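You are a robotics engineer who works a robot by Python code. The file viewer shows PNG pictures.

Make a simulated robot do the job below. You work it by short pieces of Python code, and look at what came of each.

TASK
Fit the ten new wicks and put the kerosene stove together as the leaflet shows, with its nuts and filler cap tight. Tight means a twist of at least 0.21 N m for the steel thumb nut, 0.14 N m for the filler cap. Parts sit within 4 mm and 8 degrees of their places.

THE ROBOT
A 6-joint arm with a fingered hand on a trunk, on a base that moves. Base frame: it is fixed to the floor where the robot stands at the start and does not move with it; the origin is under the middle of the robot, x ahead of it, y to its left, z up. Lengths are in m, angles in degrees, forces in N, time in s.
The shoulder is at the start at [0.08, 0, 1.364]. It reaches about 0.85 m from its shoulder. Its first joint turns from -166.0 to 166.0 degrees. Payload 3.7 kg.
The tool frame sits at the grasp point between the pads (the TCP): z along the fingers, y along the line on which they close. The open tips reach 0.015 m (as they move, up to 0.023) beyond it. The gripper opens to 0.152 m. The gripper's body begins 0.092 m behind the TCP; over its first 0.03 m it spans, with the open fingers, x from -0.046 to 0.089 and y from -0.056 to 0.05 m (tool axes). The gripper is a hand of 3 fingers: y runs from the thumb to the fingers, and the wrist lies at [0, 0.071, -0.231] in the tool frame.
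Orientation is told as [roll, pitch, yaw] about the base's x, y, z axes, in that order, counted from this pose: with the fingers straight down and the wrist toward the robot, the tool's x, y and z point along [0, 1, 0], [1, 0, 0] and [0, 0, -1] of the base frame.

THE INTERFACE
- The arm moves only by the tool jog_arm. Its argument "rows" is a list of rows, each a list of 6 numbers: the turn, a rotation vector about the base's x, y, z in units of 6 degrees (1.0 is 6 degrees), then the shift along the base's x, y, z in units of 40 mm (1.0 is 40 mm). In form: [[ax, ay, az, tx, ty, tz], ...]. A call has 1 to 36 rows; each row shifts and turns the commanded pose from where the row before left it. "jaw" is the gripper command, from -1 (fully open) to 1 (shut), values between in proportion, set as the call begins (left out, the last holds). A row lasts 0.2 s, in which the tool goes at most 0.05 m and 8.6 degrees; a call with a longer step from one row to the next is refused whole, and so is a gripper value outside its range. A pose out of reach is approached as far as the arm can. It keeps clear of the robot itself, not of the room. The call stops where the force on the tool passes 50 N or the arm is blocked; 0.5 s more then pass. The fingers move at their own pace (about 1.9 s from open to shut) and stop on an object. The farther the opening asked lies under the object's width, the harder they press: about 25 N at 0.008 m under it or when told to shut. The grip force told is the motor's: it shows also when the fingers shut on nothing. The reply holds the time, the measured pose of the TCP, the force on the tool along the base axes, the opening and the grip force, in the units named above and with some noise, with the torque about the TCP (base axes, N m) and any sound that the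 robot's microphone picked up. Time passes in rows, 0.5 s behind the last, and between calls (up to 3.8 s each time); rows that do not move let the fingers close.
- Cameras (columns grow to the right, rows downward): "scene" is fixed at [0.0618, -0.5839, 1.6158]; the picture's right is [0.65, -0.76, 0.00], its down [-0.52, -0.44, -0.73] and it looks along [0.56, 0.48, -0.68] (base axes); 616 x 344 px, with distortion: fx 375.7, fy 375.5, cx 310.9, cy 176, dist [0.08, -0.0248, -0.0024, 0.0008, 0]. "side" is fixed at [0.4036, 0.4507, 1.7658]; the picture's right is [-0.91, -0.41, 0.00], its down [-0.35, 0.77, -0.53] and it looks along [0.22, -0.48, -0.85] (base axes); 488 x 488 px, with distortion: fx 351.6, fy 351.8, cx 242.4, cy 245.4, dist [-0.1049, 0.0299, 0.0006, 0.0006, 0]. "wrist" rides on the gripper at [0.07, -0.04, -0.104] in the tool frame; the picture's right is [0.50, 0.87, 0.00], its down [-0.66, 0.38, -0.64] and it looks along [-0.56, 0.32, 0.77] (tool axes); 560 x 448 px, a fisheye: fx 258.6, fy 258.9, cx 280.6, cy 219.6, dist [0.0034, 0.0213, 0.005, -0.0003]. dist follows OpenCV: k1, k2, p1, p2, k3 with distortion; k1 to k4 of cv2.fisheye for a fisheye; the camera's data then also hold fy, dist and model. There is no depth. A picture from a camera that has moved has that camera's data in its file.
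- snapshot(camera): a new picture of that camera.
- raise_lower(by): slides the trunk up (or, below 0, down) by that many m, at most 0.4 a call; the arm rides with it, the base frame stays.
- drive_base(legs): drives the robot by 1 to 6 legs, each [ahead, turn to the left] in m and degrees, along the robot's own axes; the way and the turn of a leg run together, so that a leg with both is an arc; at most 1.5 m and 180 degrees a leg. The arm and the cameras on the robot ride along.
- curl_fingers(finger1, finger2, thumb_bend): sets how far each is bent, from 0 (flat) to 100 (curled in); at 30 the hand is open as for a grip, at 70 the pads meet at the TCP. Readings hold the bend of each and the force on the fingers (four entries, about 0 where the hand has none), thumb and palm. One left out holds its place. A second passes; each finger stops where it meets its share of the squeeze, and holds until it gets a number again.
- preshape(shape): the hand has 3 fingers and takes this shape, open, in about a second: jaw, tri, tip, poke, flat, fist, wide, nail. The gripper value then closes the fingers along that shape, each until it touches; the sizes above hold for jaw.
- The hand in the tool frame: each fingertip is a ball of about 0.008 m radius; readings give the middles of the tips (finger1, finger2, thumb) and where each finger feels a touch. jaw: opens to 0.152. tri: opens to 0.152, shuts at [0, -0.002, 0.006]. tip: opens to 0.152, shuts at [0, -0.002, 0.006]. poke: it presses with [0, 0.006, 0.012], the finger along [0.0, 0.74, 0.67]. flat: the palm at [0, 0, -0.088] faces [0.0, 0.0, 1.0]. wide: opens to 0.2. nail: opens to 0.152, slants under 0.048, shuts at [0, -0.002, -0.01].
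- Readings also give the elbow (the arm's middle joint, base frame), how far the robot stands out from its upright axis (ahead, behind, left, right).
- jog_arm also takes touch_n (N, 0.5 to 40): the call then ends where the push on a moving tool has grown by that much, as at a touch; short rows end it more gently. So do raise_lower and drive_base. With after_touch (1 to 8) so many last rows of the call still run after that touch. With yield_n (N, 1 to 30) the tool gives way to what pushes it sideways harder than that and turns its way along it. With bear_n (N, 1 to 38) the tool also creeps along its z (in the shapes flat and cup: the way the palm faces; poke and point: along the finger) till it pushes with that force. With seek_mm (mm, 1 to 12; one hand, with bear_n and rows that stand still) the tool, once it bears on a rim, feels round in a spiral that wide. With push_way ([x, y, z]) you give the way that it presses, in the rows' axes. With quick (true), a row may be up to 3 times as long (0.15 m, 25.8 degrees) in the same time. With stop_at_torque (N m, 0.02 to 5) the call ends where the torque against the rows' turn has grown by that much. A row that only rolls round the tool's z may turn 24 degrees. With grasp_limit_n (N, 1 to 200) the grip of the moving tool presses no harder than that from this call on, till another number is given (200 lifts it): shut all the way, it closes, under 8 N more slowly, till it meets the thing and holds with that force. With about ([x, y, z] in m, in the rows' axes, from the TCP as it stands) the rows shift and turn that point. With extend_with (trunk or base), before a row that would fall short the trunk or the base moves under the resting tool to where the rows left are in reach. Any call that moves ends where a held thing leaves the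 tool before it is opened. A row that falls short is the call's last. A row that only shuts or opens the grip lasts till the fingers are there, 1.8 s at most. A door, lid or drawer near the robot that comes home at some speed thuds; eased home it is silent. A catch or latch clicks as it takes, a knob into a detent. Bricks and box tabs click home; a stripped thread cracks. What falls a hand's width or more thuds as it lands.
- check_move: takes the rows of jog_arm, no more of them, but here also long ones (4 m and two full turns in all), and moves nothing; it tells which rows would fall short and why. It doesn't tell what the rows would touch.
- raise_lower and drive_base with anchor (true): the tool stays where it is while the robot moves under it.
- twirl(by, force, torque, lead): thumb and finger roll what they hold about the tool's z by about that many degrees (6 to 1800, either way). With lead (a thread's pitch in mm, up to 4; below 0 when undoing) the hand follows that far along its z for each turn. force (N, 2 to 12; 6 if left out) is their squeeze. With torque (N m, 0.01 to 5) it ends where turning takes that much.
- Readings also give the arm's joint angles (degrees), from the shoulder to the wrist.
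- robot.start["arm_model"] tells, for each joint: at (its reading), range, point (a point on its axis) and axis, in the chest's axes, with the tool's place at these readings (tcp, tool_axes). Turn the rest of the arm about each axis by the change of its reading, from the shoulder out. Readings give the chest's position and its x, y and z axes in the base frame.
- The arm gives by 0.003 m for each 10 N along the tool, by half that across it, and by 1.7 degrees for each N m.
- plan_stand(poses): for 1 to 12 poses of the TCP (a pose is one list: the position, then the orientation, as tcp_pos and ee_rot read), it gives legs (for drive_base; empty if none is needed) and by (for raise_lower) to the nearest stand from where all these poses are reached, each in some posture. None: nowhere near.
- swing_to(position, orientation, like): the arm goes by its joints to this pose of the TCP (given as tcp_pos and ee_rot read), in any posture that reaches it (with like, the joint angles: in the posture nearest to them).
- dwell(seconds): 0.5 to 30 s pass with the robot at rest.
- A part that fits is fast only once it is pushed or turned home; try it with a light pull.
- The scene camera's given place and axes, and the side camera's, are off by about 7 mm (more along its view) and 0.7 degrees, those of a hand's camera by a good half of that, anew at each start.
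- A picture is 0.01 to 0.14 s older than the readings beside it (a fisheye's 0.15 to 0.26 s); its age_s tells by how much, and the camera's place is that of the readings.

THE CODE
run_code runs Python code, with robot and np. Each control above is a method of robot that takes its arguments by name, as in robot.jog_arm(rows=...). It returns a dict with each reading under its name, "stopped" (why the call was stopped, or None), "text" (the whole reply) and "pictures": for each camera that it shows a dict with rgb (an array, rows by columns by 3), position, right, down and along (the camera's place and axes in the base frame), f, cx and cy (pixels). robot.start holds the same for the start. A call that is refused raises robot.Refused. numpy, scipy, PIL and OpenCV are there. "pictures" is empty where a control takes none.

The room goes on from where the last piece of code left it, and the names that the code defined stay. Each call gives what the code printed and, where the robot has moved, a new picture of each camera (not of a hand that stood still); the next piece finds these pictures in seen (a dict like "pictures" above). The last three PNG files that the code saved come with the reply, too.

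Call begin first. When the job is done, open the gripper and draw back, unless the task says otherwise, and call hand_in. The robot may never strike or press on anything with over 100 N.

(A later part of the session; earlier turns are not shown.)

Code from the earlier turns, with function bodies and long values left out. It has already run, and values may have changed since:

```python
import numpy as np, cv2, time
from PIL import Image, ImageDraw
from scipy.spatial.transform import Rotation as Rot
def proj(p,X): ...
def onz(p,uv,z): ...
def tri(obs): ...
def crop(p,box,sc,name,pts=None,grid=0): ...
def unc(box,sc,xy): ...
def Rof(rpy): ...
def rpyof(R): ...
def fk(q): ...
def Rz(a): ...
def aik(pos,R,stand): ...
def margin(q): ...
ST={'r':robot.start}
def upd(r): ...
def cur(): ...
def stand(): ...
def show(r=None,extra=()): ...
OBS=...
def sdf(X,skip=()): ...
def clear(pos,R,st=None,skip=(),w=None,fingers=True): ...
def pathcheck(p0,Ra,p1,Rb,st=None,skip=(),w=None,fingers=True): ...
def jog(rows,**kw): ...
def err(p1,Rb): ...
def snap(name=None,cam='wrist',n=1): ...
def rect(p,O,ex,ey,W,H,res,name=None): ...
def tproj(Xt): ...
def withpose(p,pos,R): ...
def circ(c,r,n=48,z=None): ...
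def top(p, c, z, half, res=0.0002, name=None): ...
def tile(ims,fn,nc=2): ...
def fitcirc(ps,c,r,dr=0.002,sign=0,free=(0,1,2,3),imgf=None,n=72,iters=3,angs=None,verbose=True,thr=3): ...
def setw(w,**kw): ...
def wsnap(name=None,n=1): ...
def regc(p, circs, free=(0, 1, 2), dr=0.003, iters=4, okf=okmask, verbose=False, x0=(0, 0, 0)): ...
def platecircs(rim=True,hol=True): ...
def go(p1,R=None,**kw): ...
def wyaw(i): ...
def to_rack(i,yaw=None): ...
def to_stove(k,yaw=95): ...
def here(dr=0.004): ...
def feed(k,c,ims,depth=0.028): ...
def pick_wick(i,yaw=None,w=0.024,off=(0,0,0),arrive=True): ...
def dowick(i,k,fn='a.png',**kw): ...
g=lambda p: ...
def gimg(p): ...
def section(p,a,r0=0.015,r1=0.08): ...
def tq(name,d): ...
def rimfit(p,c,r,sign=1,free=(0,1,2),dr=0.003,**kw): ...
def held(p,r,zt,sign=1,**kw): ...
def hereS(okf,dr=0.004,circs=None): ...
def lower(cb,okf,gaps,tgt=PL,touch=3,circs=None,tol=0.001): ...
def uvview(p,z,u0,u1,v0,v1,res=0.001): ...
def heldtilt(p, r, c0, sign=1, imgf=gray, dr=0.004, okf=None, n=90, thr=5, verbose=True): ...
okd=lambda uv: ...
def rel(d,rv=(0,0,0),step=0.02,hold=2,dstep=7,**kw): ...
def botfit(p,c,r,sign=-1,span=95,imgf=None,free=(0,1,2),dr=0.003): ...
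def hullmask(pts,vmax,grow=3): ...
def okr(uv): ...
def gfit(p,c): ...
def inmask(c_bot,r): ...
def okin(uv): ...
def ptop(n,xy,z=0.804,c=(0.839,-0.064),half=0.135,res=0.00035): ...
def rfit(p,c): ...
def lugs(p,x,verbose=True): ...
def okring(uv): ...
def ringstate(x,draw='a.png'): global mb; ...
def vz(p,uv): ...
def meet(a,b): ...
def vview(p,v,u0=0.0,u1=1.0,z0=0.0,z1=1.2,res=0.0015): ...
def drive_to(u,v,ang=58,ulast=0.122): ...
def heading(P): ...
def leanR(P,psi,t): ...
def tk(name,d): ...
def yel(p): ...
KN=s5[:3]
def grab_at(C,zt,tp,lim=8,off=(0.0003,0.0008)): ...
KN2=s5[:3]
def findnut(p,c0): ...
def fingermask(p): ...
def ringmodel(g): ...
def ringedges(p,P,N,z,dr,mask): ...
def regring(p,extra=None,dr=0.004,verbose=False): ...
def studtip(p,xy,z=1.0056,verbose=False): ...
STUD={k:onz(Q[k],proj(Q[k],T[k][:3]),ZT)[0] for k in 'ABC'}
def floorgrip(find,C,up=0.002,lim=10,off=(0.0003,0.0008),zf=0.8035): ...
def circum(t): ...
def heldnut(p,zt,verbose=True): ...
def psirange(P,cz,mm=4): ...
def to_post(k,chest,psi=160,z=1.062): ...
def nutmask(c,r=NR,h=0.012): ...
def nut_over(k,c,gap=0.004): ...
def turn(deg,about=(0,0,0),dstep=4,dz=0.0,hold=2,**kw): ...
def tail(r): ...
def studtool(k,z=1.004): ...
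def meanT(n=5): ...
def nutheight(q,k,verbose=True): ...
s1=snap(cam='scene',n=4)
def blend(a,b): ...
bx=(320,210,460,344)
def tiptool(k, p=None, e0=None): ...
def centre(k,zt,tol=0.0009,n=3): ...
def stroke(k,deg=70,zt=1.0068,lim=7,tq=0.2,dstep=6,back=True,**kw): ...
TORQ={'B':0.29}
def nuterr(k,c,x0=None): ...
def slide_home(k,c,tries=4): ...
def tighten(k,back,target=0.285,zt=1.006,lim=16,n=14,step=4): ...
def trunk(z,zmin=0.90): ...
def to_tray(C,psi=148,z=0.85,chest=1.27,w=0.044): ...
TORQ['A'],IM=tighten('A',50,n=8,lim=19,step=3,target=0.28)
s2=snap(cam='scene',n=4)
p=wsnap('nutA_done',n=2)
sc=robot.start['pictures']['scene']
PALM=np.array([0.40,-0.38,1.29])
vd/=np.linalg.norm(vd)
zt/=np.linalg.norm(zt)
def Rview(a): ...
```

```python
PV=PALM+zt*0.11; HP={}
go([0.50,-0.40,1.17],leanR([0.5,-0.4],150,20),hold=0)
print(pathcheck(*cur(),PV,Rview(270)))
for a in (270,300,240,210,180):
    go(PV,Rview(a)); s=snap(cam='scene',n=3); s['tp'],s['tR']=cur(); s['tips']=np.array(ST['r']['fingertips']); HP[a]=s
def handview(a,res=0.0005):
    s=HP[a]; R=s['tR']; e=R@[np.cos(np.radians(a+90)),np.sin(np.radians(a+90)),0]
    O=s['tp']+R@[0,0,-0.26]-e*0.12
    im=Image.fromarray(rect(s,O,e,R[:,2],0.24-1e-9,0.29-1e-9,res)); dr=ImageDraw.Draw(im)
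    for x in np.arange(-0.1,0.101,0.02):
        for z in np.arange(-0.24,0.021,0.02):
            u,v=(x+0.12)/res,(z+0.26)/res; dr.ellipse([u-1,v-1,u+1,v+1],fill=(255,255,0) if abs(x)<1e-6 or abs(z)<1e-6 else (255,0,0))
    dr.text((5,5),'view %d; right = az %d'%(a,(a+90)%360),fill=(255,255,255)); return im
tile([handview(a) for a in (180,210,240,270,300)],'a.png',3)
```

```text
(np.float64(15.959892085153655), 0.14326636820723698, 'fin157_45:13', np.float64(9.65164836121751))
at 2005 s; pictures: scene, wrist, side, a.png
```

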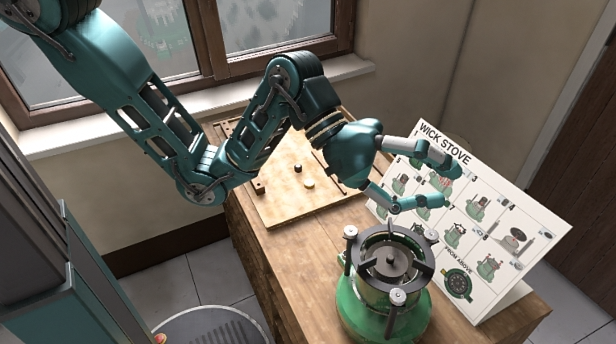

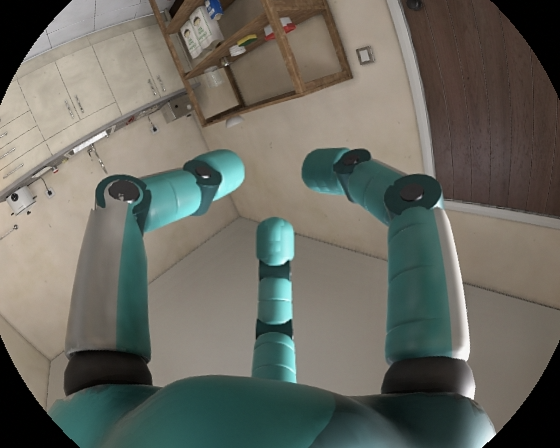

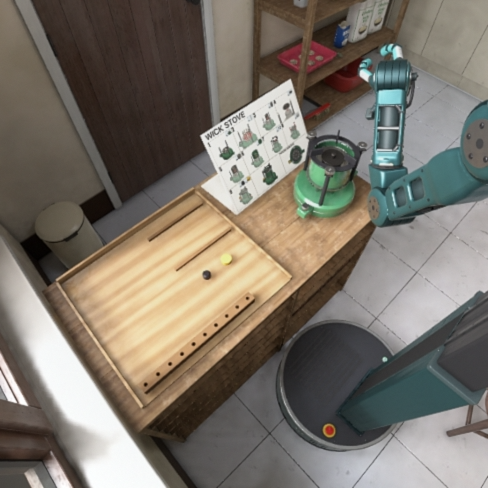

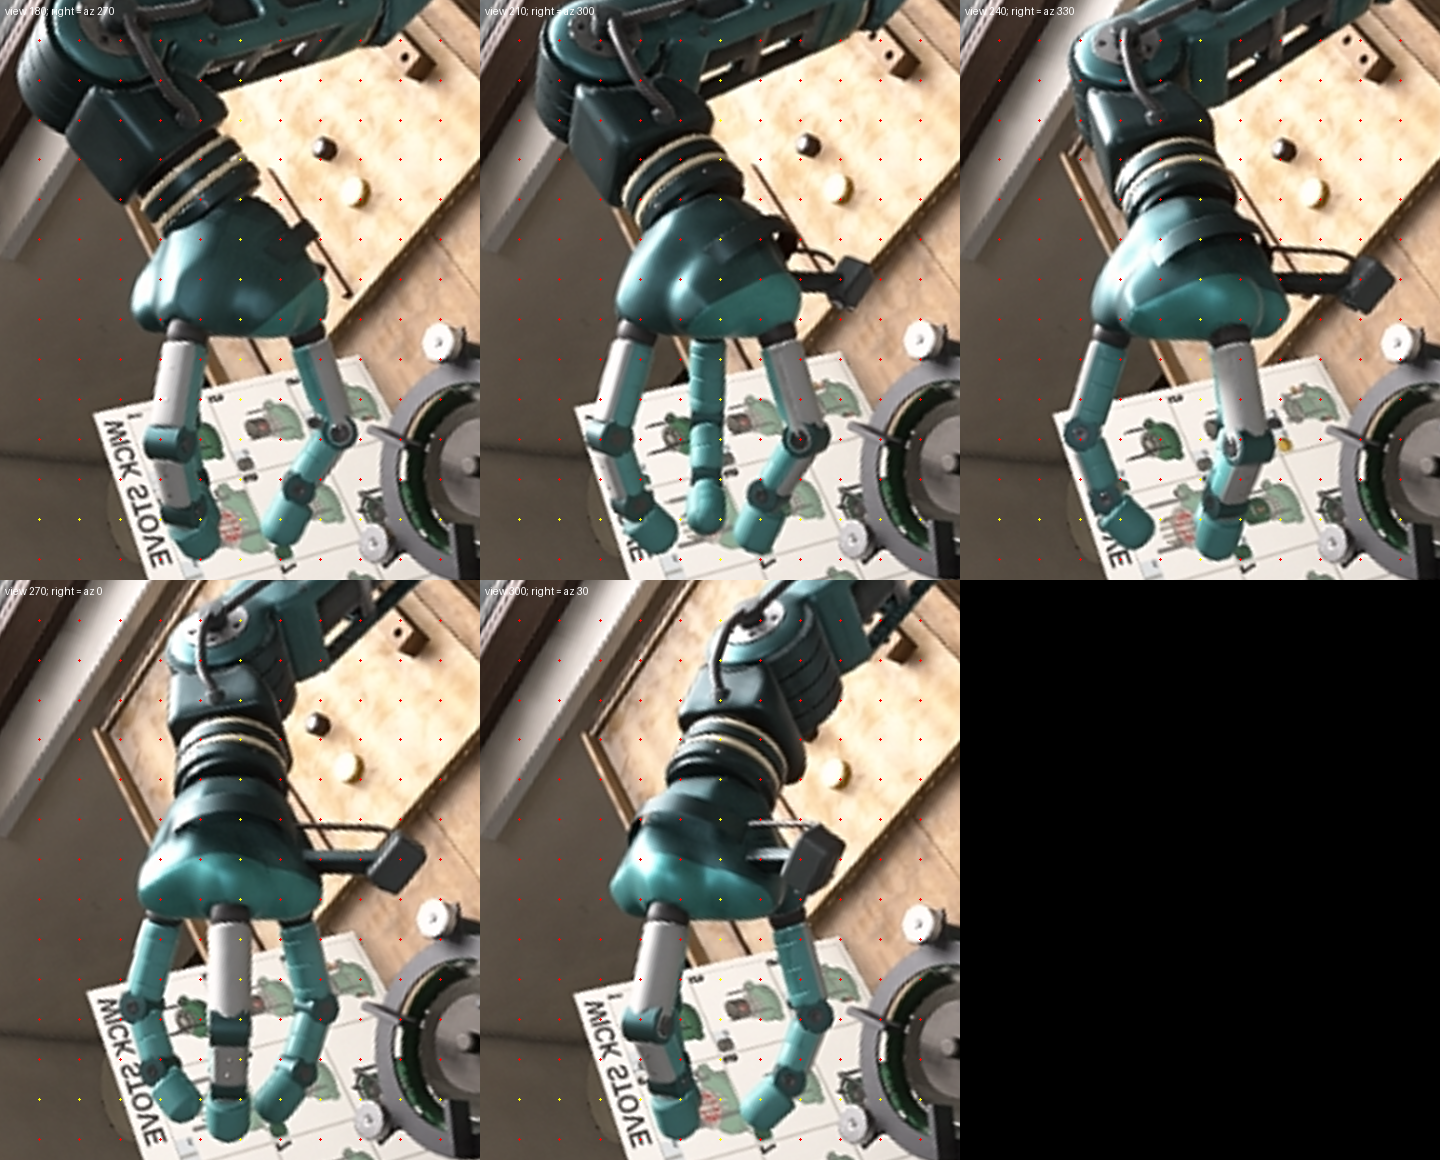

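```python
src='''
def _ring(z,r,n=24): return [[r*np.cos(a),r*np.sin(a),z,0.0] for a in np.linspace(0,2*np.pi,n,endpoint=False)]
_H=[]
for z,r in ((-0.089,0.042),(-0.094,0.047),(-0.099,0.0495),(-0.104,0.050),(-0.109,0.050),(-0.114,0.049),(-0.119,0.047),(-0.124,0.0455),(-0.129,0.044),(-0.134,0.043),(-0.139,0.042),(-0.144,0.040),(-0.149,0.036)): _H+=_ring(z,r,36)
_ax=np.array([0,0.665,-0.747]); _n=np.array([0,0.747,0.665]); _c=np.array([0,0.0145,-0.1675])
for s in np.arange(-0.012,0.07,0.006):
    if s<0.018: _H+=[list(_c+_ax*s+0.032*(np.cos(a)*_n+np.sin(a)*np.array([1,0,0])))+[0.0] for a in np.linspace(0,2*np.pi,20,endpoint=False)]
    else: _H+=[list(_c+_ax*s+_n*u+np.array([v,0,0]))+[0.0] for u in (-0.033,0,0.033) for v in (-0.028,-0.014,0,0.014,0.028)]
_H.append([0,0.071,-0.231,0.047])
_H+=[[0.075,-0.043,-0.112,0.017]]+[[r*0.866,-r*0.5,z,0.006] for r in (0.05,0.058,0.066,0.074) for z in (-0.112,-0.128)]
HB=np.array(_H); NHB=len(HB)
def handpts(w):
    F=[]; rt=w/2+0.008; d=rt-0.0235
    J=[(0.038,-0.093),(0.055+0.45*d,-0.0435-0.15*d),(0.0345+0.83*d,-0.015-0.1*d),(rt,0.006)]
    for a in (30,150,270):
        e=np.array([np.cos(np.radians(a)),np.sin(np.radians(a))])
        for j in range(3):
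            for t in np.linspace(0,1,7)[1:]:
                r=J[j][0]+(J[j+1][0]-J[j][0])*t; z=J[j][1]+(J[j+1][1]-J[j][1])*t; F.append([e[0]*r,e[1]*r,z,0.0105 if (j,t)!=(2,1) else 0.009])
    return np.vstack([HB,F])
def _cyl(X,c,r,z0,z1):
    d=np.c_[np.hypot(X[:,0]-c[0],X[:,1]-c[1])-r,np.maximum(z0-X[:,2],X[:,2]-z1)]; return np.linalg.norm(np.maximum(d,0),axis=1)+np.minimum(d.max(1),0)
def _rbox(X,az,r0,r1,hw,z0,z1):
    U=(X-[SCC[0],SCC[1],0])@Rz(az); d=np.maximum(np.array([r0,-hw,z0])-U,U-np.array([r1,hw,z1])); return np.linalg.norm(np.maximum(d,0),axis=1)+np.minimum(d.max(1),0)
SCC=np.array([0.4904,-0.4193])
def stovesdf(X):
    D={'tank':np.minimum(_cyl(X,SCC,0.108,0.78,0.836),_cyl(X,SCC,0.095,0.78,0.847)),'drum':_cyl(X,SCC,0.071,0.886,0.978),'tubes':_cyl(X,SCC,0.056,0.84,0.89),'ring':_cyl(X,SCC,0.0835,0.9866,0.990)}
    for k,az in zip('ABC',(97.3,337.3,217.3)):
        D['post'+k]=_cyl(X,STUD[k],0.0065,0.83,0.99); D['nut'+k]=_cyl(X,STUD[k],0.015,0.99,1.0065); D['tab'+k]=_rbox(X,az,0.08,0.1085,0.0135,0.9866,0.990); D['fin'+k]=_rbox(X,az+60,0.04,0.083,0.003,0.99,1.017)
    return D
def fine(pos,R,w,st=None,arm=True):
    H=handpts(w); X=H[:,:3]@R.T+pos; rad=H[:,3]; q=None; m=99
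    if arm:
        st=st or stand(); q=aik(pos,R,st)
        if q is None: return -99,-1,'reach',None
        m=min(margin(q),q[3]-22); _,_,pts=fk(q); pts=np.array(pts)@Rz(st[2]).T+[st[0],st[1],st[3]]
        A=[pts[2]+(pts[4]-pts[2])*t for t in np.linspace(0,0.9,12)]+[pts[1]+(pts[2]-pts[1])*t for t in np.linspace(0.5,1,4)]
        X=np.vstack([X,A]); rad=np.r_[rad,[0.05]*12,[0.062]*4]
    D=stovesdf(X); O=sdf(X,skip=tuple(OBS)+('table','rack')); D.update(O); D['table']=X[:,2]-0.78
    k=min(D,key=lambda k:(D[k]-rad).min()); i=int(np.argmin(D[k]-rad))
    return m,float(D[k][i]-rad[i]),k+':'+('palm' if i<468 else 'wrist' if i<NHB-9 else 'cam' if i<NHB else 'finger' if i<len(H) else 'arm'),q
def leanTo(yaw,az,t):
    # the hand's top leans by t toward the base azimuth az
    return Rot.from_rotvec(Rz(az)@[0,t,0],degrees=True).as_matrix()@Rof([0,0,yaw])
def finepath(p0,Ra,p1,Rb,w,st=None):
    rv=Rot.from_matrix(Rb@Ra.T).as_rotvec(); n=int(max(2,np.linalg.norm(np.array(p1)-p0)/0.008,np.linalg.norm(rv)/0.05))+1; out=[]
    for t in np.linspace(0,1,n)[1:]: out.append(fine(p0+(np.array(p1)-p0)*t,Rot.from_rotvec(rv*t).as_matrix()@Ra,w,st))
    b=min(out,key=lambda o:o[1]); return min(o[0] for o in out),b[1],b[2]
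def fgo(p1,R=None,minc=0.004,w=None,**kw):
    p0,Ra=cur(); R=Ra if R is None else (Rof(R) if np.ndim(R)==1 else R); w=ST['r']['gripper_width'] if w is None else w
    m,c,k=finepath(p0,Ra,np.array(p1,float),R,w)
    if m<1.0 or c<minc: raise RuntimeError('fine path: %.1f %.4f %s'%(m,c,k))
    return go(p1,R,check=False,**kw)
'''
open('lib16.py','w').write(src); exec(src)
SP=np.array([0.4216,-0.5294,0.852]); NECK=np.array([0.521,-0.2936,0.847]); st=stand()
print('knob')
for cz in (1.35,1.40,1.47):
  for t in (6,8,10):
    out=[]
    for yaw in (55,65,75,85):
        R=leanTo(yaw,272,t); a=fine(np.r_[SP[:2],0.856],R,0.036,[st[0],st[1],st[2],cz]); b=fine(np.r_[SP[:2],0.872],R,0.024,[st[0],st[1],st[2],cz])
        out.append('%d: m%.0f %.1f %s / %.1f %s'%(yaw,a[0],a[1]*1000,a[2],b[1]*1000,b[2]))
    print(cz,t,out)
```

```text
knob
1.35 6 ['55: m4 1.3 postC:finger / 1.0 tabC:palm', '65: m16 4.4 tabC:palm / 1.0 tabC:palm', '75: m22 4.4 tabC:palm / 1.0 tabC:palm', '85: m24 4.1 tank:finger / 1.0 tabC:palm']
1.35 8 ['55: m-99 -1000.0 reach / 2.3 postC:finger', '65: m9 7.0 tank:finger / 2.9 tabC:palm', '75: m17 6.3 tank:finger / 2.9 tabC:palm', '85: m22 4.3 tank:finger / 2.9 tabC:palm']
1.35 10 ['55: m-99 -1000.0 reach / -1000.0 reach', '65: m-6 7.0 tank:finger / 5.8 tabC:palm', '75: m10 6.5 tank:finger / 5.8 tabC:palm', '85: m17 4.5 tank:finger / 5.8 tabC:palm']
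1.4 6 ['55: m-99 -1000.0 reach / -1000.0 reach', '65: m-99 -1000.0 reach / -1000.0 reach', '75: m-99 -1000.0 reach / 1.0 tabC:palm', '85: m4 4.1 tank:finger / 1.0 tabC:palm']
1.4 8 ['55: m-99 -1000.0 reach / -1000.0 reach', '65: m-99 -1000.0 reach / -1000.0 reach', '75: m-99 -1000.0 reach / -1000.0 reach', '85: m-99 -1000.0 reach / 2.9 tabC:palm']
1.4 10 ['55: m-99 -1000.0 reach / -1000.0 reach', '65: m-99 -1000.0 reach / -1000.0 reach', '75: m-99 -1000.0 reach / -1000.0 reach', '85: m-99 -1000.0 reach / -1000.0 reach']
1.47 6 ['55: m-99 -1000.0 reach / -1000.0 reach', '65: m-99 -1000.0 reach / -1000.0 reach', '75: m-99 -1000.0 reach / -1000.0 reach', '85: m-99 -1000.0 reach / -1000.0 reach']
1.47 8 ['55: m-99 -1000.0 reach / -1000.0 reach', '65: m-99 -1000.0 reach / -1000.0 reach', '75: m-99 -1000.0 reach / -1000.0 reach', '85: m-99 -1000.0 reach / -1000.0 reach']
1.47 10 ['55: m-99 -1000.0 reach / -1000.0 reach', '65: m-99 -1000.0 reach / -1000.0 reach', '75: m-99 -1000.0 reach / -1000.0 reach', '85: m-99 -1000.0 reach / -1000.0 reach']
at 2005 s; pictures: none, as the robot has not moved
```

```python
go(PV,Rview(240),hold=0); go(PV,Rview(270),hold=0); go([0.48,-0.42,1.17],leanR([0.48,-0.42],150,20),hold=0)
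RK=leanTo(73,272,9); setw(0.036)
fgo([0.42,-0.55,1.13],RK,hold=0); trunk(1.33,1.06); show(extra=('chest position',))
st=stand()
for P in ([0.42,-0.555,1.0],[0.42,-0.555,0.95],[0.42,-0.55,0.905],[0.4216,-0.54,0.885]): print(P,fine(np.array(P),RK,0.036))
```

```text
t 2016.2 tcp [0.4244, -0.5516, 1.0606] [3.1, -8.7, 73.0] F [-0.2, -0.4, -0.1] T [0.0, 0.0, 0.0] w 0.0341 g 0.1 q [46.3, 61.8, 0.0, 58.0, -21.6, -95.9, -148.2] stop: None ('chest position', [0.1525, 0.0231, 1.3295])
[0.42, -0.555, 1.0] (np.float64(26.624259007473313), 0.031301010070605706, 'tabC:finger', array([  46.7476,   57.1244,    0.    ,   54.6554,  -21.3638,  -88.0426, -145.3757]))
[0.42, -0.555, 0.95] (np.float64(26.70302756958621), 0.028071445829163627, 'tabC:finger', array([  46.7476,   54.7787,    0.    ,   48.703 ,  -21.6745,  -80.3212, -142.3185]))
[0.42, -0.55, 0.905] (np.float64(21.044973342265088), 0.025685634300387002, 'nutC:palm', array([  46.5511,   52.8374,    0.    ,   43.045 ,  -22.418 ,  -73.3485, -139.2063]))
[0.4216, -0.54, 0.885] (np.float64(22.0802924602606), 0.012125709199331654, 'tabC:palm', array([  45.9942,   50.2706,    0.    ,   44.0803,  -22.8095,  -72.148 , -138.0536]))
at 2016 s; pictures: scene, wrist, side
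```

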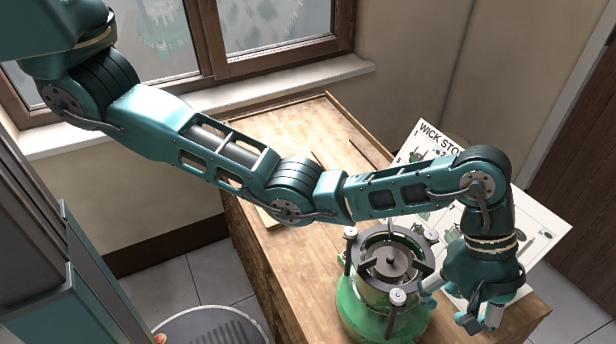

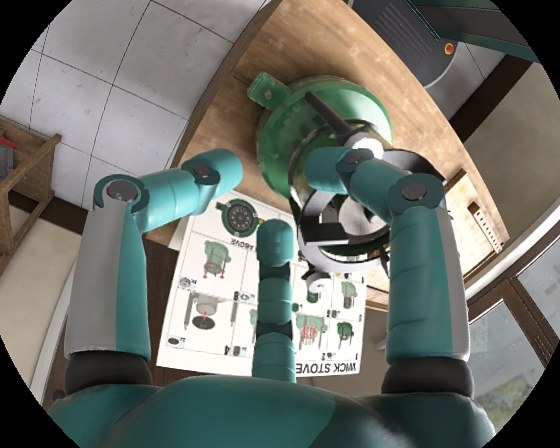

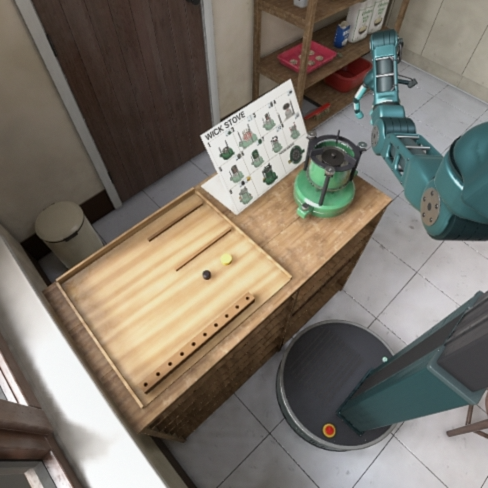

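```python
fgo([0.42,-0.555,0.96],RK,step=0.02); fgo([0.42,-0.55,0.905],RK,touch_n=4,step=0.01); pa=wsnap('sp0',n=3)
fgo([0.40,-0.585,0.885],leanTo(85,272,5),step=0.01); pb=wsnap('sp1',n=3)
fgo([0.4216,-0.54,0.885],RK,touch_n=4,step=0.01); pc=wsnap('sp2',n=3); show()
ims=[]
for q in (pa,pb,pc):
    u,v=proj(q,SP)[0].astype(int); ims.append(crop(q,(u-45,v-55,u+45,v+35),6,None,proj(q,[SP,SP-[0,0,0.01]]))); print(u,v)
tile(ims,'a.png',3)
```

```text
t 2025.8 tcp [0.4211, -0.5402, 0.8849] [3.1, -8.5, 72.5] F [0.3, -0.8, 0.4] T [0.01, -0.01, 0.03] w 0.0341 g 0.0 q [45.9, 50.7, 0.0, 43.4, -23.1, -72.1, -137.6] stop: None
292 154
328 220
283 166
at 2026 s; pictures: scene, wrist, side, a.png
```

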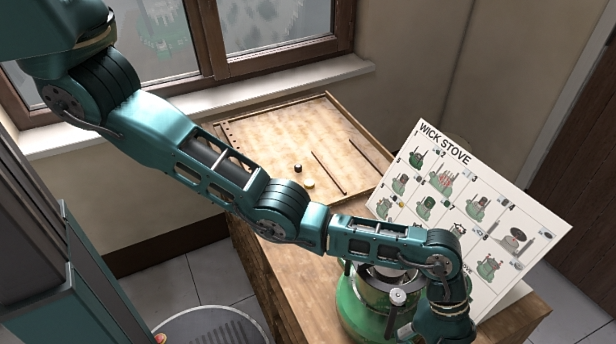

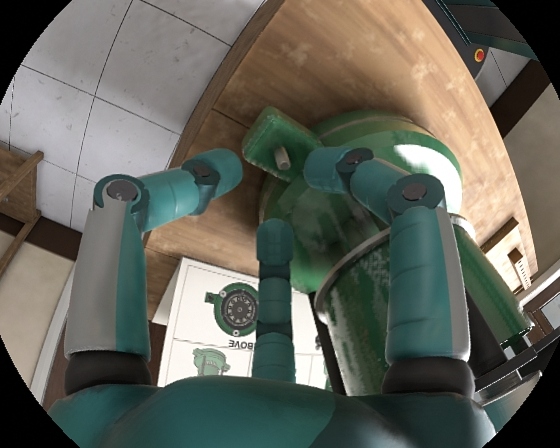

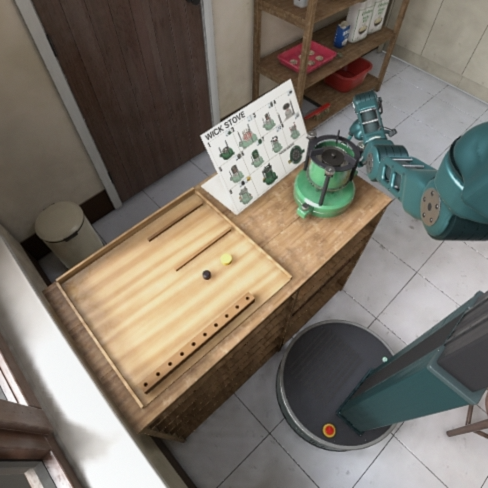

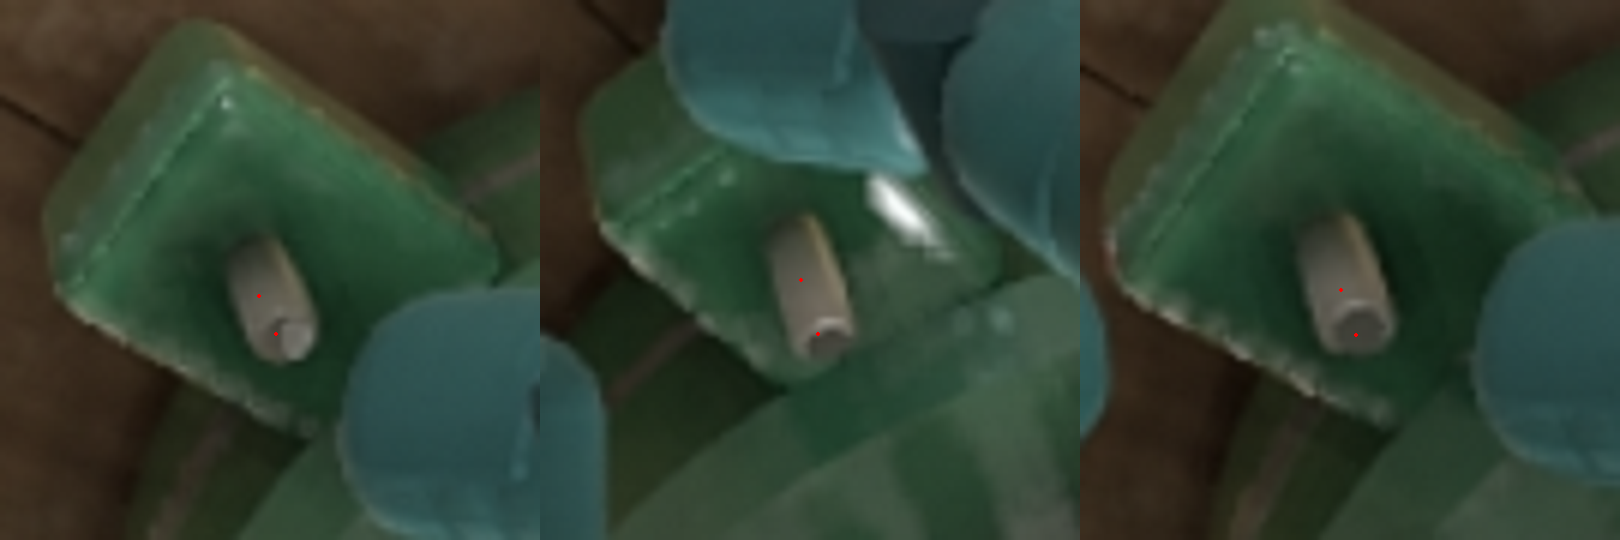

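```python
org=[(247,99),(283,165),(238,111)]; tp_=[(291,339),(288,342),(278,326)]; bs_=[(254,263),(253,238),(246,240)]
obsT=[(q,unc(o,6,t)) for q,o,t in zip((pa,pb,pc),org,tp_)]; obsB=[(q,unc(o,6,t)) for q,o,t in zip((pa,pb,pc),org,bs_)]
print(tri(obsT),tri(obsB))
for z in (0.85,0.852,0.854): print(z,[onz(q,uv,z)[0][:2].round(4) for q,uv in obsT])
for z in (0.832,0.834,0.836): print(z,[onz(q,uv,z)[0][:2].round(4) for q,uv in obsB])
tile([top(q,SP,0.835,0.04,0.00016) for q in (pa,pb,pc)],'a.png',3)
```

```text
(array([ 0.42  , -0.5295,  0.8548]), [1.6, 0.46, 1.81]) (array([ 0.4191, -0.5304,  0.8369]), [1.14, 0.43, 1.26])
0.85 [array([ 0.4228, -0.5268]), array([ 0.4236, -0.5262]), array([ 0.4215, -0.5289])]
0.852 [array([ 0.4219, -0.5275]), array([ 0.4222, -0.5276]), array([ 0.4205, -0.5295])]
0.854 [array([ 0.421 , -0.5282]), array([ 0.4208, -0.5291]), array([ 0.4195, -0.53  ])]
0.832 [array([ 0.4215, -0.5282]), array([ 0.4223, -0.5275]), array([ 0.4206, -0.5297])]
0.834 [array([ 0.4207, -0.5288]), array([ 0.4211, -0.5288]), array([ 0.4197, -0.5302])]
0.836 [array([ 0.4199, -0.5293]), array([ 0.4199, -0.53  ]), array([ 0.4188, -0.5307])]
at 2026 s; pictures: a.png
```

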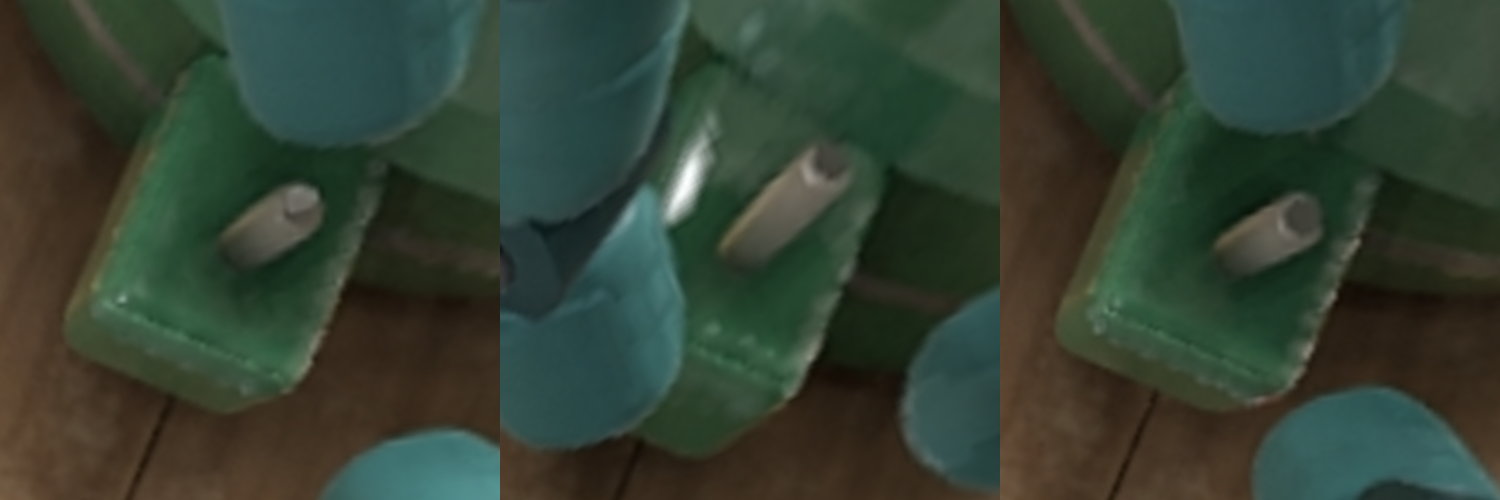

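```python
SP=np.array([0.4206,-0.5291,0.8535]); RK=leanTo(73,272,9.5)
def overpin(z,R,c=(0.0003,0.0008,0.006)): return np.r_[(SP-R@np.array(c))[:2],z]
for z in (0.885,0.878,0.87,0.858): print(z,fine(overpin(z,RK),RK,0.034)[:3])
r=fgo(overpin(0.880,RK),RK,touch_n=2.5,step=0.004,minc=0.002); p1=wsnap('sp3',n=3); show(extra=('mean force',))
r=fgo(overpin(0.858,RK),RK,touch_n=2.5,step=0.004,minc=0.002); p2=wsnap('sp4',n=3); show(extra=('mean force',))
s=snap(cam='scene',n=3)
tile([crop(q,(220,120,330,230),5,None,proj(q,np.vstack([circ(SP,0.0027,10),circ(SP-[0,0,0.019],0.0037,10)]))) for q in (p1,p2)]+[crop(s,(370,234,480,344),5,None)],'a.png',3)
```

```text
0.885 (np.float64(26.420256277119847), 0.004496751370286549, 'tabC:palm')
0.878 (np.float64(24.765029286026895), 0.004790896669000695, 'tabC:palm')
0.87 (np.float64(22.70592309338973), 0.00561304224526963, 'tabC:palm')
0.858 (np.float64(19.200686231482194), 0.009065989797014761, 'tank:finger')
t 2027.2 tcp [0.4203, -0.5314, 0.8821] [3.0, -8.8, 72.7] F [0.7, -0.5, 0.1] T [0.01, 0.0, -0.06] w 0.0341 g 0.1 q [45.6, 48.3, 0.0, 47.4, -22.7, -73.8, -138.3] stop: None ('mean force', [-0.01, 0.29, -0.23])
t 2029.3 tcp [0.4238, -0.5309, 0.8581] [3.0, -8.8, 72.7] F [-0.1, -0.3, -0.9] T [0.01, -0.01, 0.02] w 0.0341 g 0.2 q [45.6, 49.1, 0.0, 40.7, -23.5, -68.4, -135.9] stop: None ('mean force', [-0.18, -0.05, 0.26])
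at 2029 s; pictures: scene, wrist, side, a.png
```

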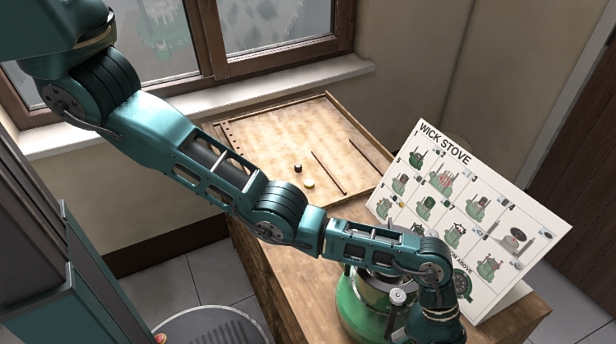

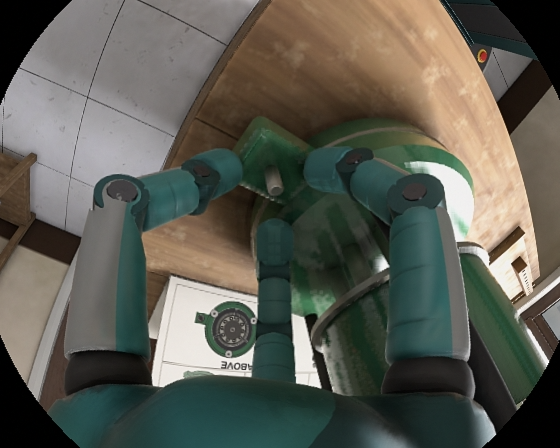

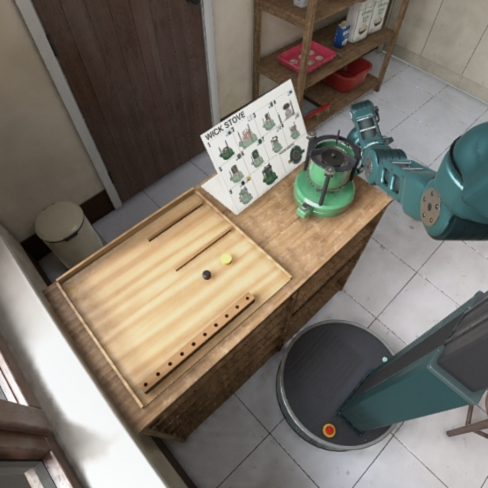

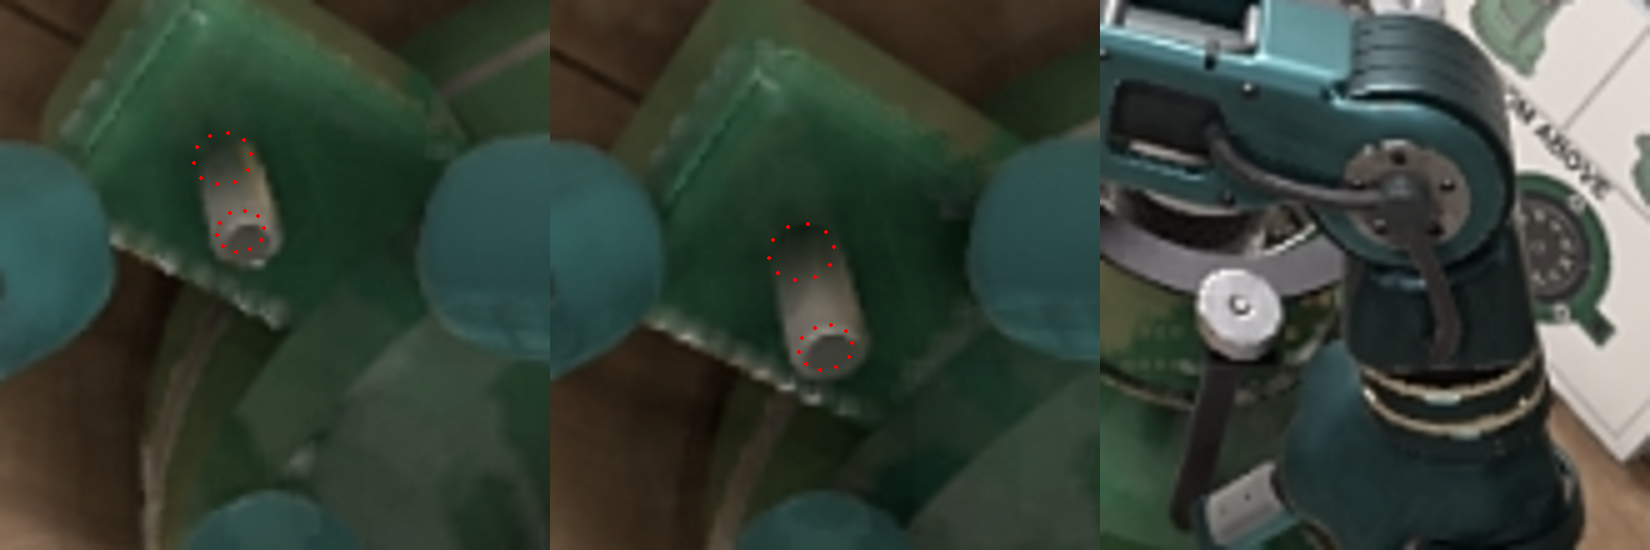

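```python
obs=obsT+[(p1,unc((220,120),5,(245,241))),(p2,unc((220,120),5,(278,352)))]
print(tri(obs))
SPREF=p1; SPPX=obs[3][1]
fgo(overpin(0.885,RK),RK,step=0.01,minc=0.002,hold=0); fgo([0.42,-0.555,0.91],RK,step=0.015,minc=0.002,hold=0); fgo([0.42,-0.555,1.08],RK,hold=0)
trunk(1.40); show(extra=('chest position',))
M=np.array([0.66,-0.12,1.09]); go(M,[0,0,heading(M)+148],hold=0)
KN=KN2.copy(); yk=heading(KN)+150; RKP=leanTo(yk,yk+199,9.5)
setw(0.037); go(np.r_[KN[:2],1.0],RKP,hold=0); trunk(1.28); go(np.r_[KN[:2],0.85],RKP,skip=('table',))
p=wsnap(n=2); KN=fitcirc([p],KN,0.0084,dr=0.004,sign=-1,free=(0,1))[:3]; show()
crop(p,(200,90,360,250),5,'a.png',proj(p,np.vstack([circ(KN,0.0084,16),circ(KN,0.0128,24,z=0.805),circ(KN,0.0128,24,z=0.7895)])))
```

```text
(array([ 0.4207, -0.529 ,  0.8541]), [1.08, 0.3, 2.42, 1.43, 0.08])
t 2034.2 tcp [0.4188, -0.5532, 1.1488] [3.3, -8.9, 72.7] F [0.1, 0.5, -0.5] T [-0.04, 0.01, 0.0] w 0.0341 g 0.1 q [46.8, 63.7, 0.0, 57.9, -21.6, -97.7, -149.2] stop: None ('chest position', [0.1525, 0.023, 1.3977])
Traceback (most recent call last):
  File "code171", line 6, in <module>
    M=np.array([0.66,-0.12,1.09]); go(M,[0,0,heading(M)+148],hold=0)
                                   ~~^^^^^^^^^^^^^^^^^^^^^^^^^^^^^^^
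RuntimeError: path: margin -0.9 clear 0.086 fin37_75:25 jump 5
at 2034 s; pictures: scene, wrist, side
```

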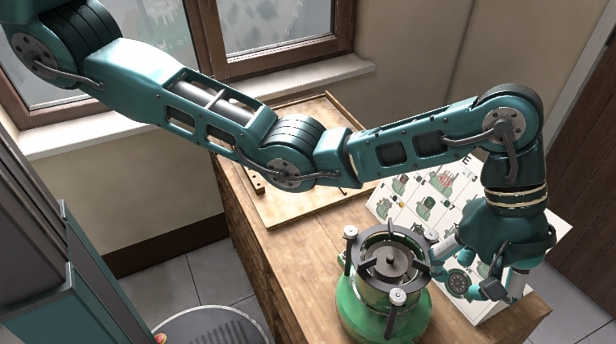

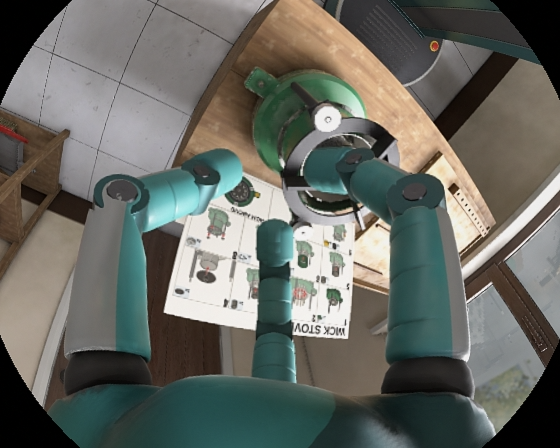

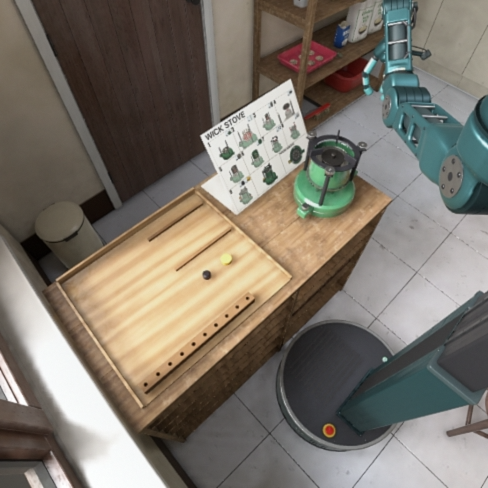

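```python
SP[2]=0.854
trunk(1.47)
def RL(P,psi=148,t=9.5): y=heading(P)+psi; return leanTo(y,y+199,t)
for M in ([0.58,-0.38,1.11],[0.69,-0.12,1.09]): go(M,RL(M),hold=0)
KN=KN2.copy(); RKP=RL(KN,150)
setw(0.037); go(np.r_[KN[:2],1.08],RKP,hold=0); trunk(1.29); go(np.r_[KN[:2],0.85],RKP,skip=('table',))
p=wsnap(n=2); KN=fitcirc([p],KN,0.0084,dr=0.004,sign=-1,free=(0,1))[:3]; show()
crop(p,(200,90,360,250),5,'a.png',proj(p,np.vstack([circ(KN,0.0084,16),circ(KN,0.0128,24,z=0.805),circ(KN,0.0128,24,z=0.7895)])))
```

```text
circ [0.7169 0.0467 0.811  0.0084] n 70 med 0.261
t 2046.0 tcp [0.7177, 0.0468, 0.8495] [3.2, -9.1, 155.7] F [-0.7, 0.1, -0.2] T [-0.01, 0.0, 0.0] w 0.0347 g 0.1 q [-30.1, 32.8, 0.0, 78.3, -18.7, -86.0, -150.6] stop: None
at 2046 s; pictures: scene, wrist, side, a.png
```

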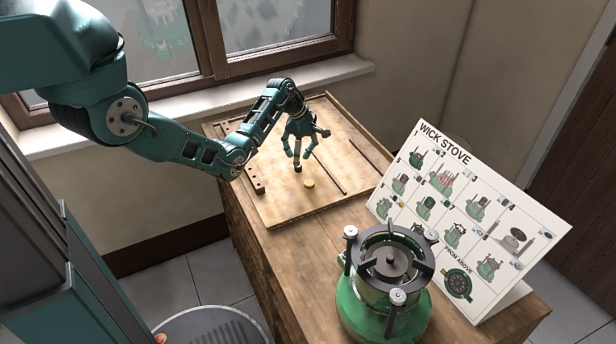

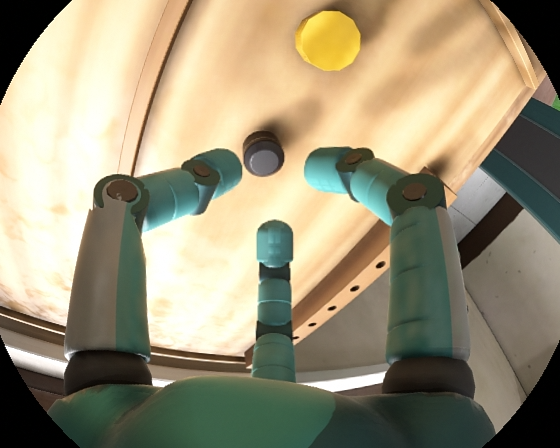

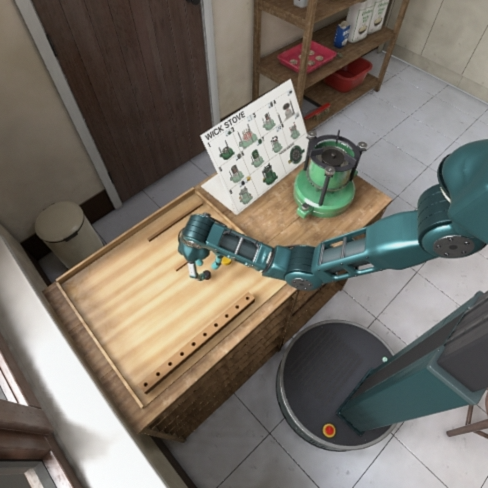

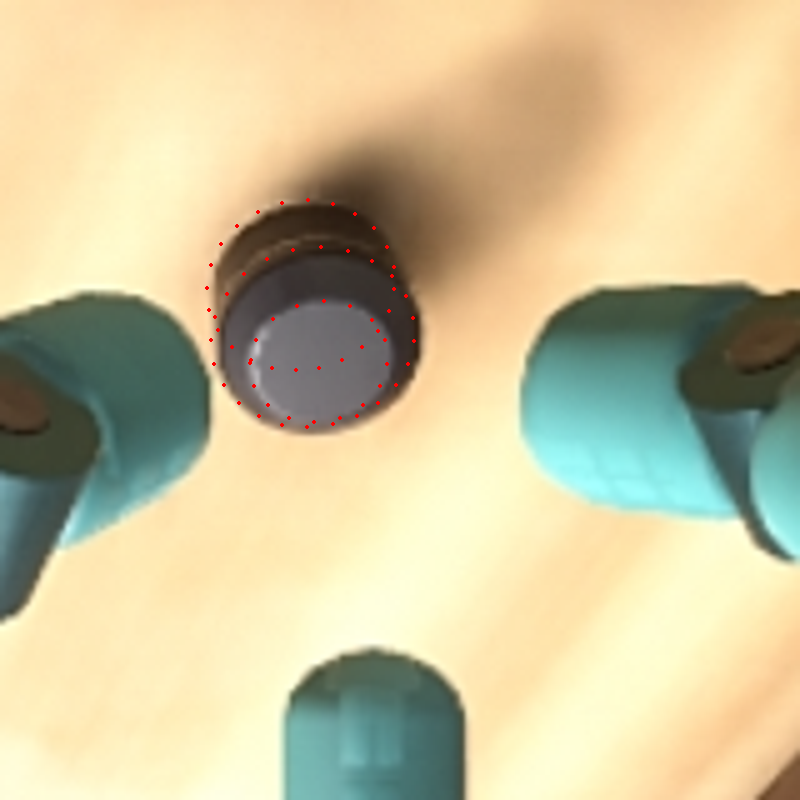

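```python
def leangrip(find,C,Rt,zf,up=0.001,lim=10,off=(0.0002,0.0008,0.006),zh=0.83):
    for it in range(4):
        p=wsnap(); C=find(p,C); R=cur()[1]; d=C-R@np.array(off)-p['tp']; dz=zh-p['tp'][2]; e=err(cur()[0],Rt)[1]
        print('  off',(d[:2]*1000).round(1),'z',p['tp'][2].round(4),'tilt',e.round(1))
        if it>0 and np.hypot(*d[:2])<0.0012 and np.linalg.norm(e)<0.6: break
        rel([d[0]*.9,d[1]*.9,dz],e if np.linalg.norm(e)>0.4 else (0,0,0),step=0.01,hold=3)
    r=rel([d[0]*.6,d[1]*.6,zf-0.004-p['tp'][2]],step=0.004,touch_n=2.5,hold=0); print('  floor',r['tcp_pos'],r['stopped'] and 'touch',r['finger forces'])
    if not r['stopped'] or r['tcp_pos'][2]>zf+0.0045: raise RuntimeError('no floor')
    rel([0,0,up],hold=2); pre=wsnap(n=2); jog([[0]*6],jaw=1,grasp_limit_n=lim); r=upd(robot.dwell(seconds=0.8)); show(extra=('finger forces','mean force','fingertips'))
    return C,pre
findknob=lambda p,C: fitcirc([p],C,0.0084,dr=0.003,sign=-1,free=(0,1),verbose=False)[:3]
KN,pre=leangrip(findknob,KN,RKP,0.8075); pa=wsnap(n=2); z0=(pa['tp'][2]+cur()[0][2]+pre['tp'][2])/3
rel([0,0,0.008],step=0.004); upd(robot.dwell(seconds=2)); pb=wsnap(n=2); show(extra=('finger forces',))
K1=findknob(pa,KN); print(z0,K1)
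ov=lambda q,K: proj(q,np.vstack([circ(K,0.0084,16),circ(K,0.0126,24,z=K[2]-0.0048),circ(K,0.0126,24,z=K[2]-0.0215)]))
tile([crop(pre,(230,140,320,230),6,None),crop(pa,(230,140,320,230),6,None,ov(pa,K1)),crop(pb,(230,140,320,230),6,None,ov(pa,K1))],'a.png',3)
```

```text
off [ 1.  -0.1] z 0.8481 tilt [ 0.  -0.1  0.2]
  off [-0.   0.1] z 0.8294 tilt [ 0.  -0.1  0.2]
  floor [0.7186, 0.0476, 0.8093] touch [0.0, 0.1, 0.1, 0.1, 0.0, 0.0]
t 2051.8 tcp [0.7185, 0.0478, 0.8093] [3.2, -9.2, 155.8] F [0.0, 0.2, -0.3] T [0.01, -0.05, 0.01] w 0.0222 g 8.7 q [-30.2, 31.6, 0.0, 71.7, -19.0, -78.7, -148.1] stop: None ('finger forces', [7.8, 7.8, 0.0, 0.0, 7.7, 0.0]) ('mean force', [0.54, -0.02, -0.12]) ('fingertips', [[0.0161, 0.0092, 0.006], [-0.0157, 0.009, 0.006], [-0.0001, -0.0204, 0.0067]])
t 2055.1 tcp [0.7185, 0.0488, 0.8158] [3.2, -9.2, 155.8] F [0.8, 0.1, -0.2] T [0.01, 0.02, -0.01] w 0.022 g 10.5 q [-30.3, 32.0, 0.0, 72.7, -19.0, -80.1, -148.4] stop: None ('finger forces', [9.8, 8.8, 0.0, 0.1, 9.3, 0.0])
0.8084390210661224 [0.7176 0.0467 0.811 ]
at 2055 s; pictures: scene, wrist, side, a.png
```

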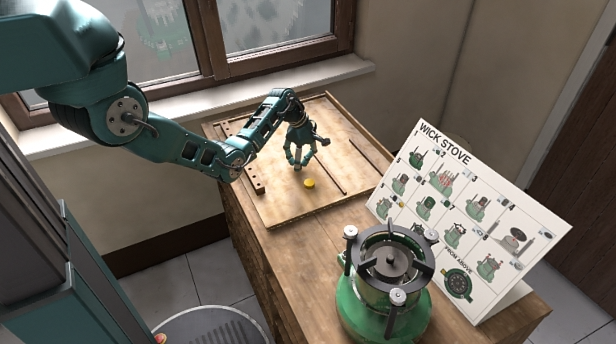

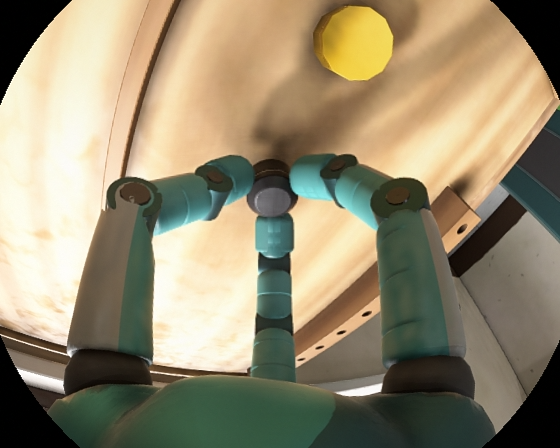

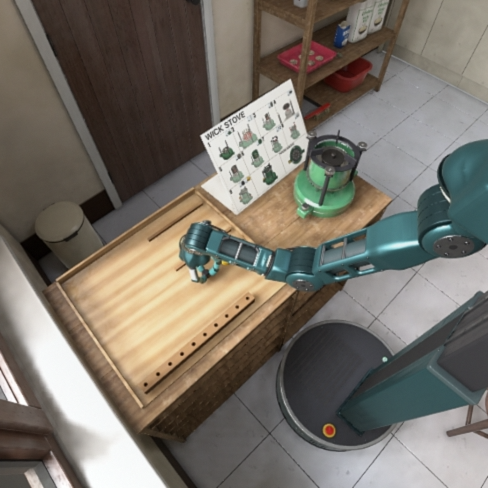

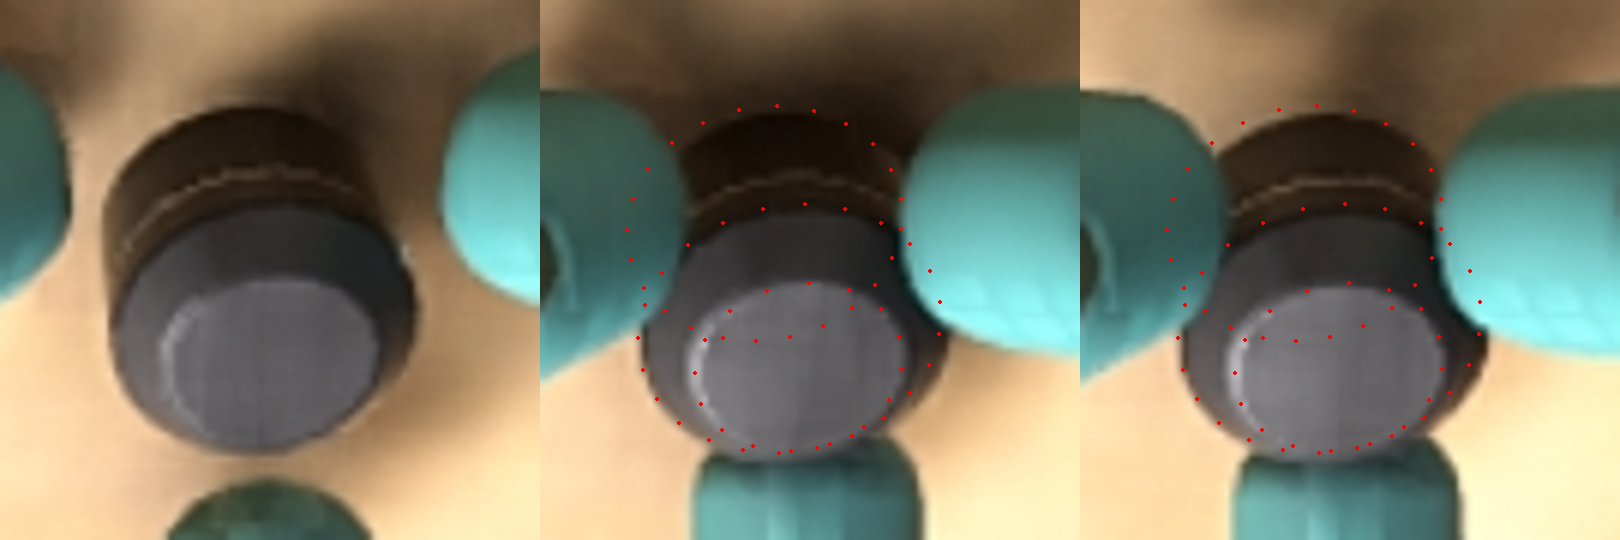

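```python
qa=withpose(pa,np.r_[pa['tp'][:2],z0],pa['tR']); K1=findknob(qa,KN); RG0=pa['tR']
ktop=RG0.T@(K1-qa['tp']); kax=RG0.T@[0,0,-1.]; kbot=ktop+kax*0.0215; print(ktop*1000,kbot*1000,kax)
def tcirc(c,ax,r,n=24):
    a=np.cross(ax,[1,0,0.]); a/=np.linalg.norm(a); b=np.cross(ax,a); t=np.linspace(0,2*np.pi,n,endpoint=False); return c+r*(np.outer(np.cos(t),a)+np.outer(np.sin(t),b))
kov=lambda: tproj(np.vstack([tcirc(ktop,kax,0.0084,16),tcirc(ktop+kax*0.0048,kax,0.0123),tcirc(kbot,kax,0.0123)]))
RK=Rz(73-rpyof(RG0)[2]+0.0)@RG0; print(rpyof(RK))
go(np.r_[KN[:2],0.90],RG0,skip=('table',),hold=0,step=0.02); trunk(1.47)
for M in ([0.69,-0.12,1.09],[0.58,-0.38,1.11]): go(M,RL(M),hold=0,step=0.03,dstep=5)
fgo([0.42,-0.555,1.12],RK,hold=0,step=0.03,dstep=5); trunk(1.33,1.06)
fgo([0.42,-0.555,0.92],RK,step=0.025,hold=0); fgo([0.421,-0.537,0.903],RK,step=0.01,touch_n=4); show(extra=('finger forces',))
p=wsnap(n=3); crop(p,(220,100,330,230),7,'a.png',np.vstack([kov(),proj(p,circ(SP,0.0027,10))]))
```

```text
[ 0.5305  1.2453 -2.3674] [-0.6626 -2.1715 18.8258] [-0.0555 -0.1589  0.9857]
[ 3.2223 -9.1445 73.    ]
t 2073.1 tcp [0.4228, -0.5361, 0.9037] [3.2, -9.4, 73.0] F [0.0, 0.2, -0.4] T [-0.03, -0.01, -0.02] w 0.0224 g 10.1 q [45.9, 50.4, 0.0, 46.9, -22.0, -75.5, -139.8] stop: None ('finger forces', [9.0, 7.9, 0.0, 0.0, 10.2, 0.0])
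at 2073 s; pictures: scene, wrist, side, a.png
```

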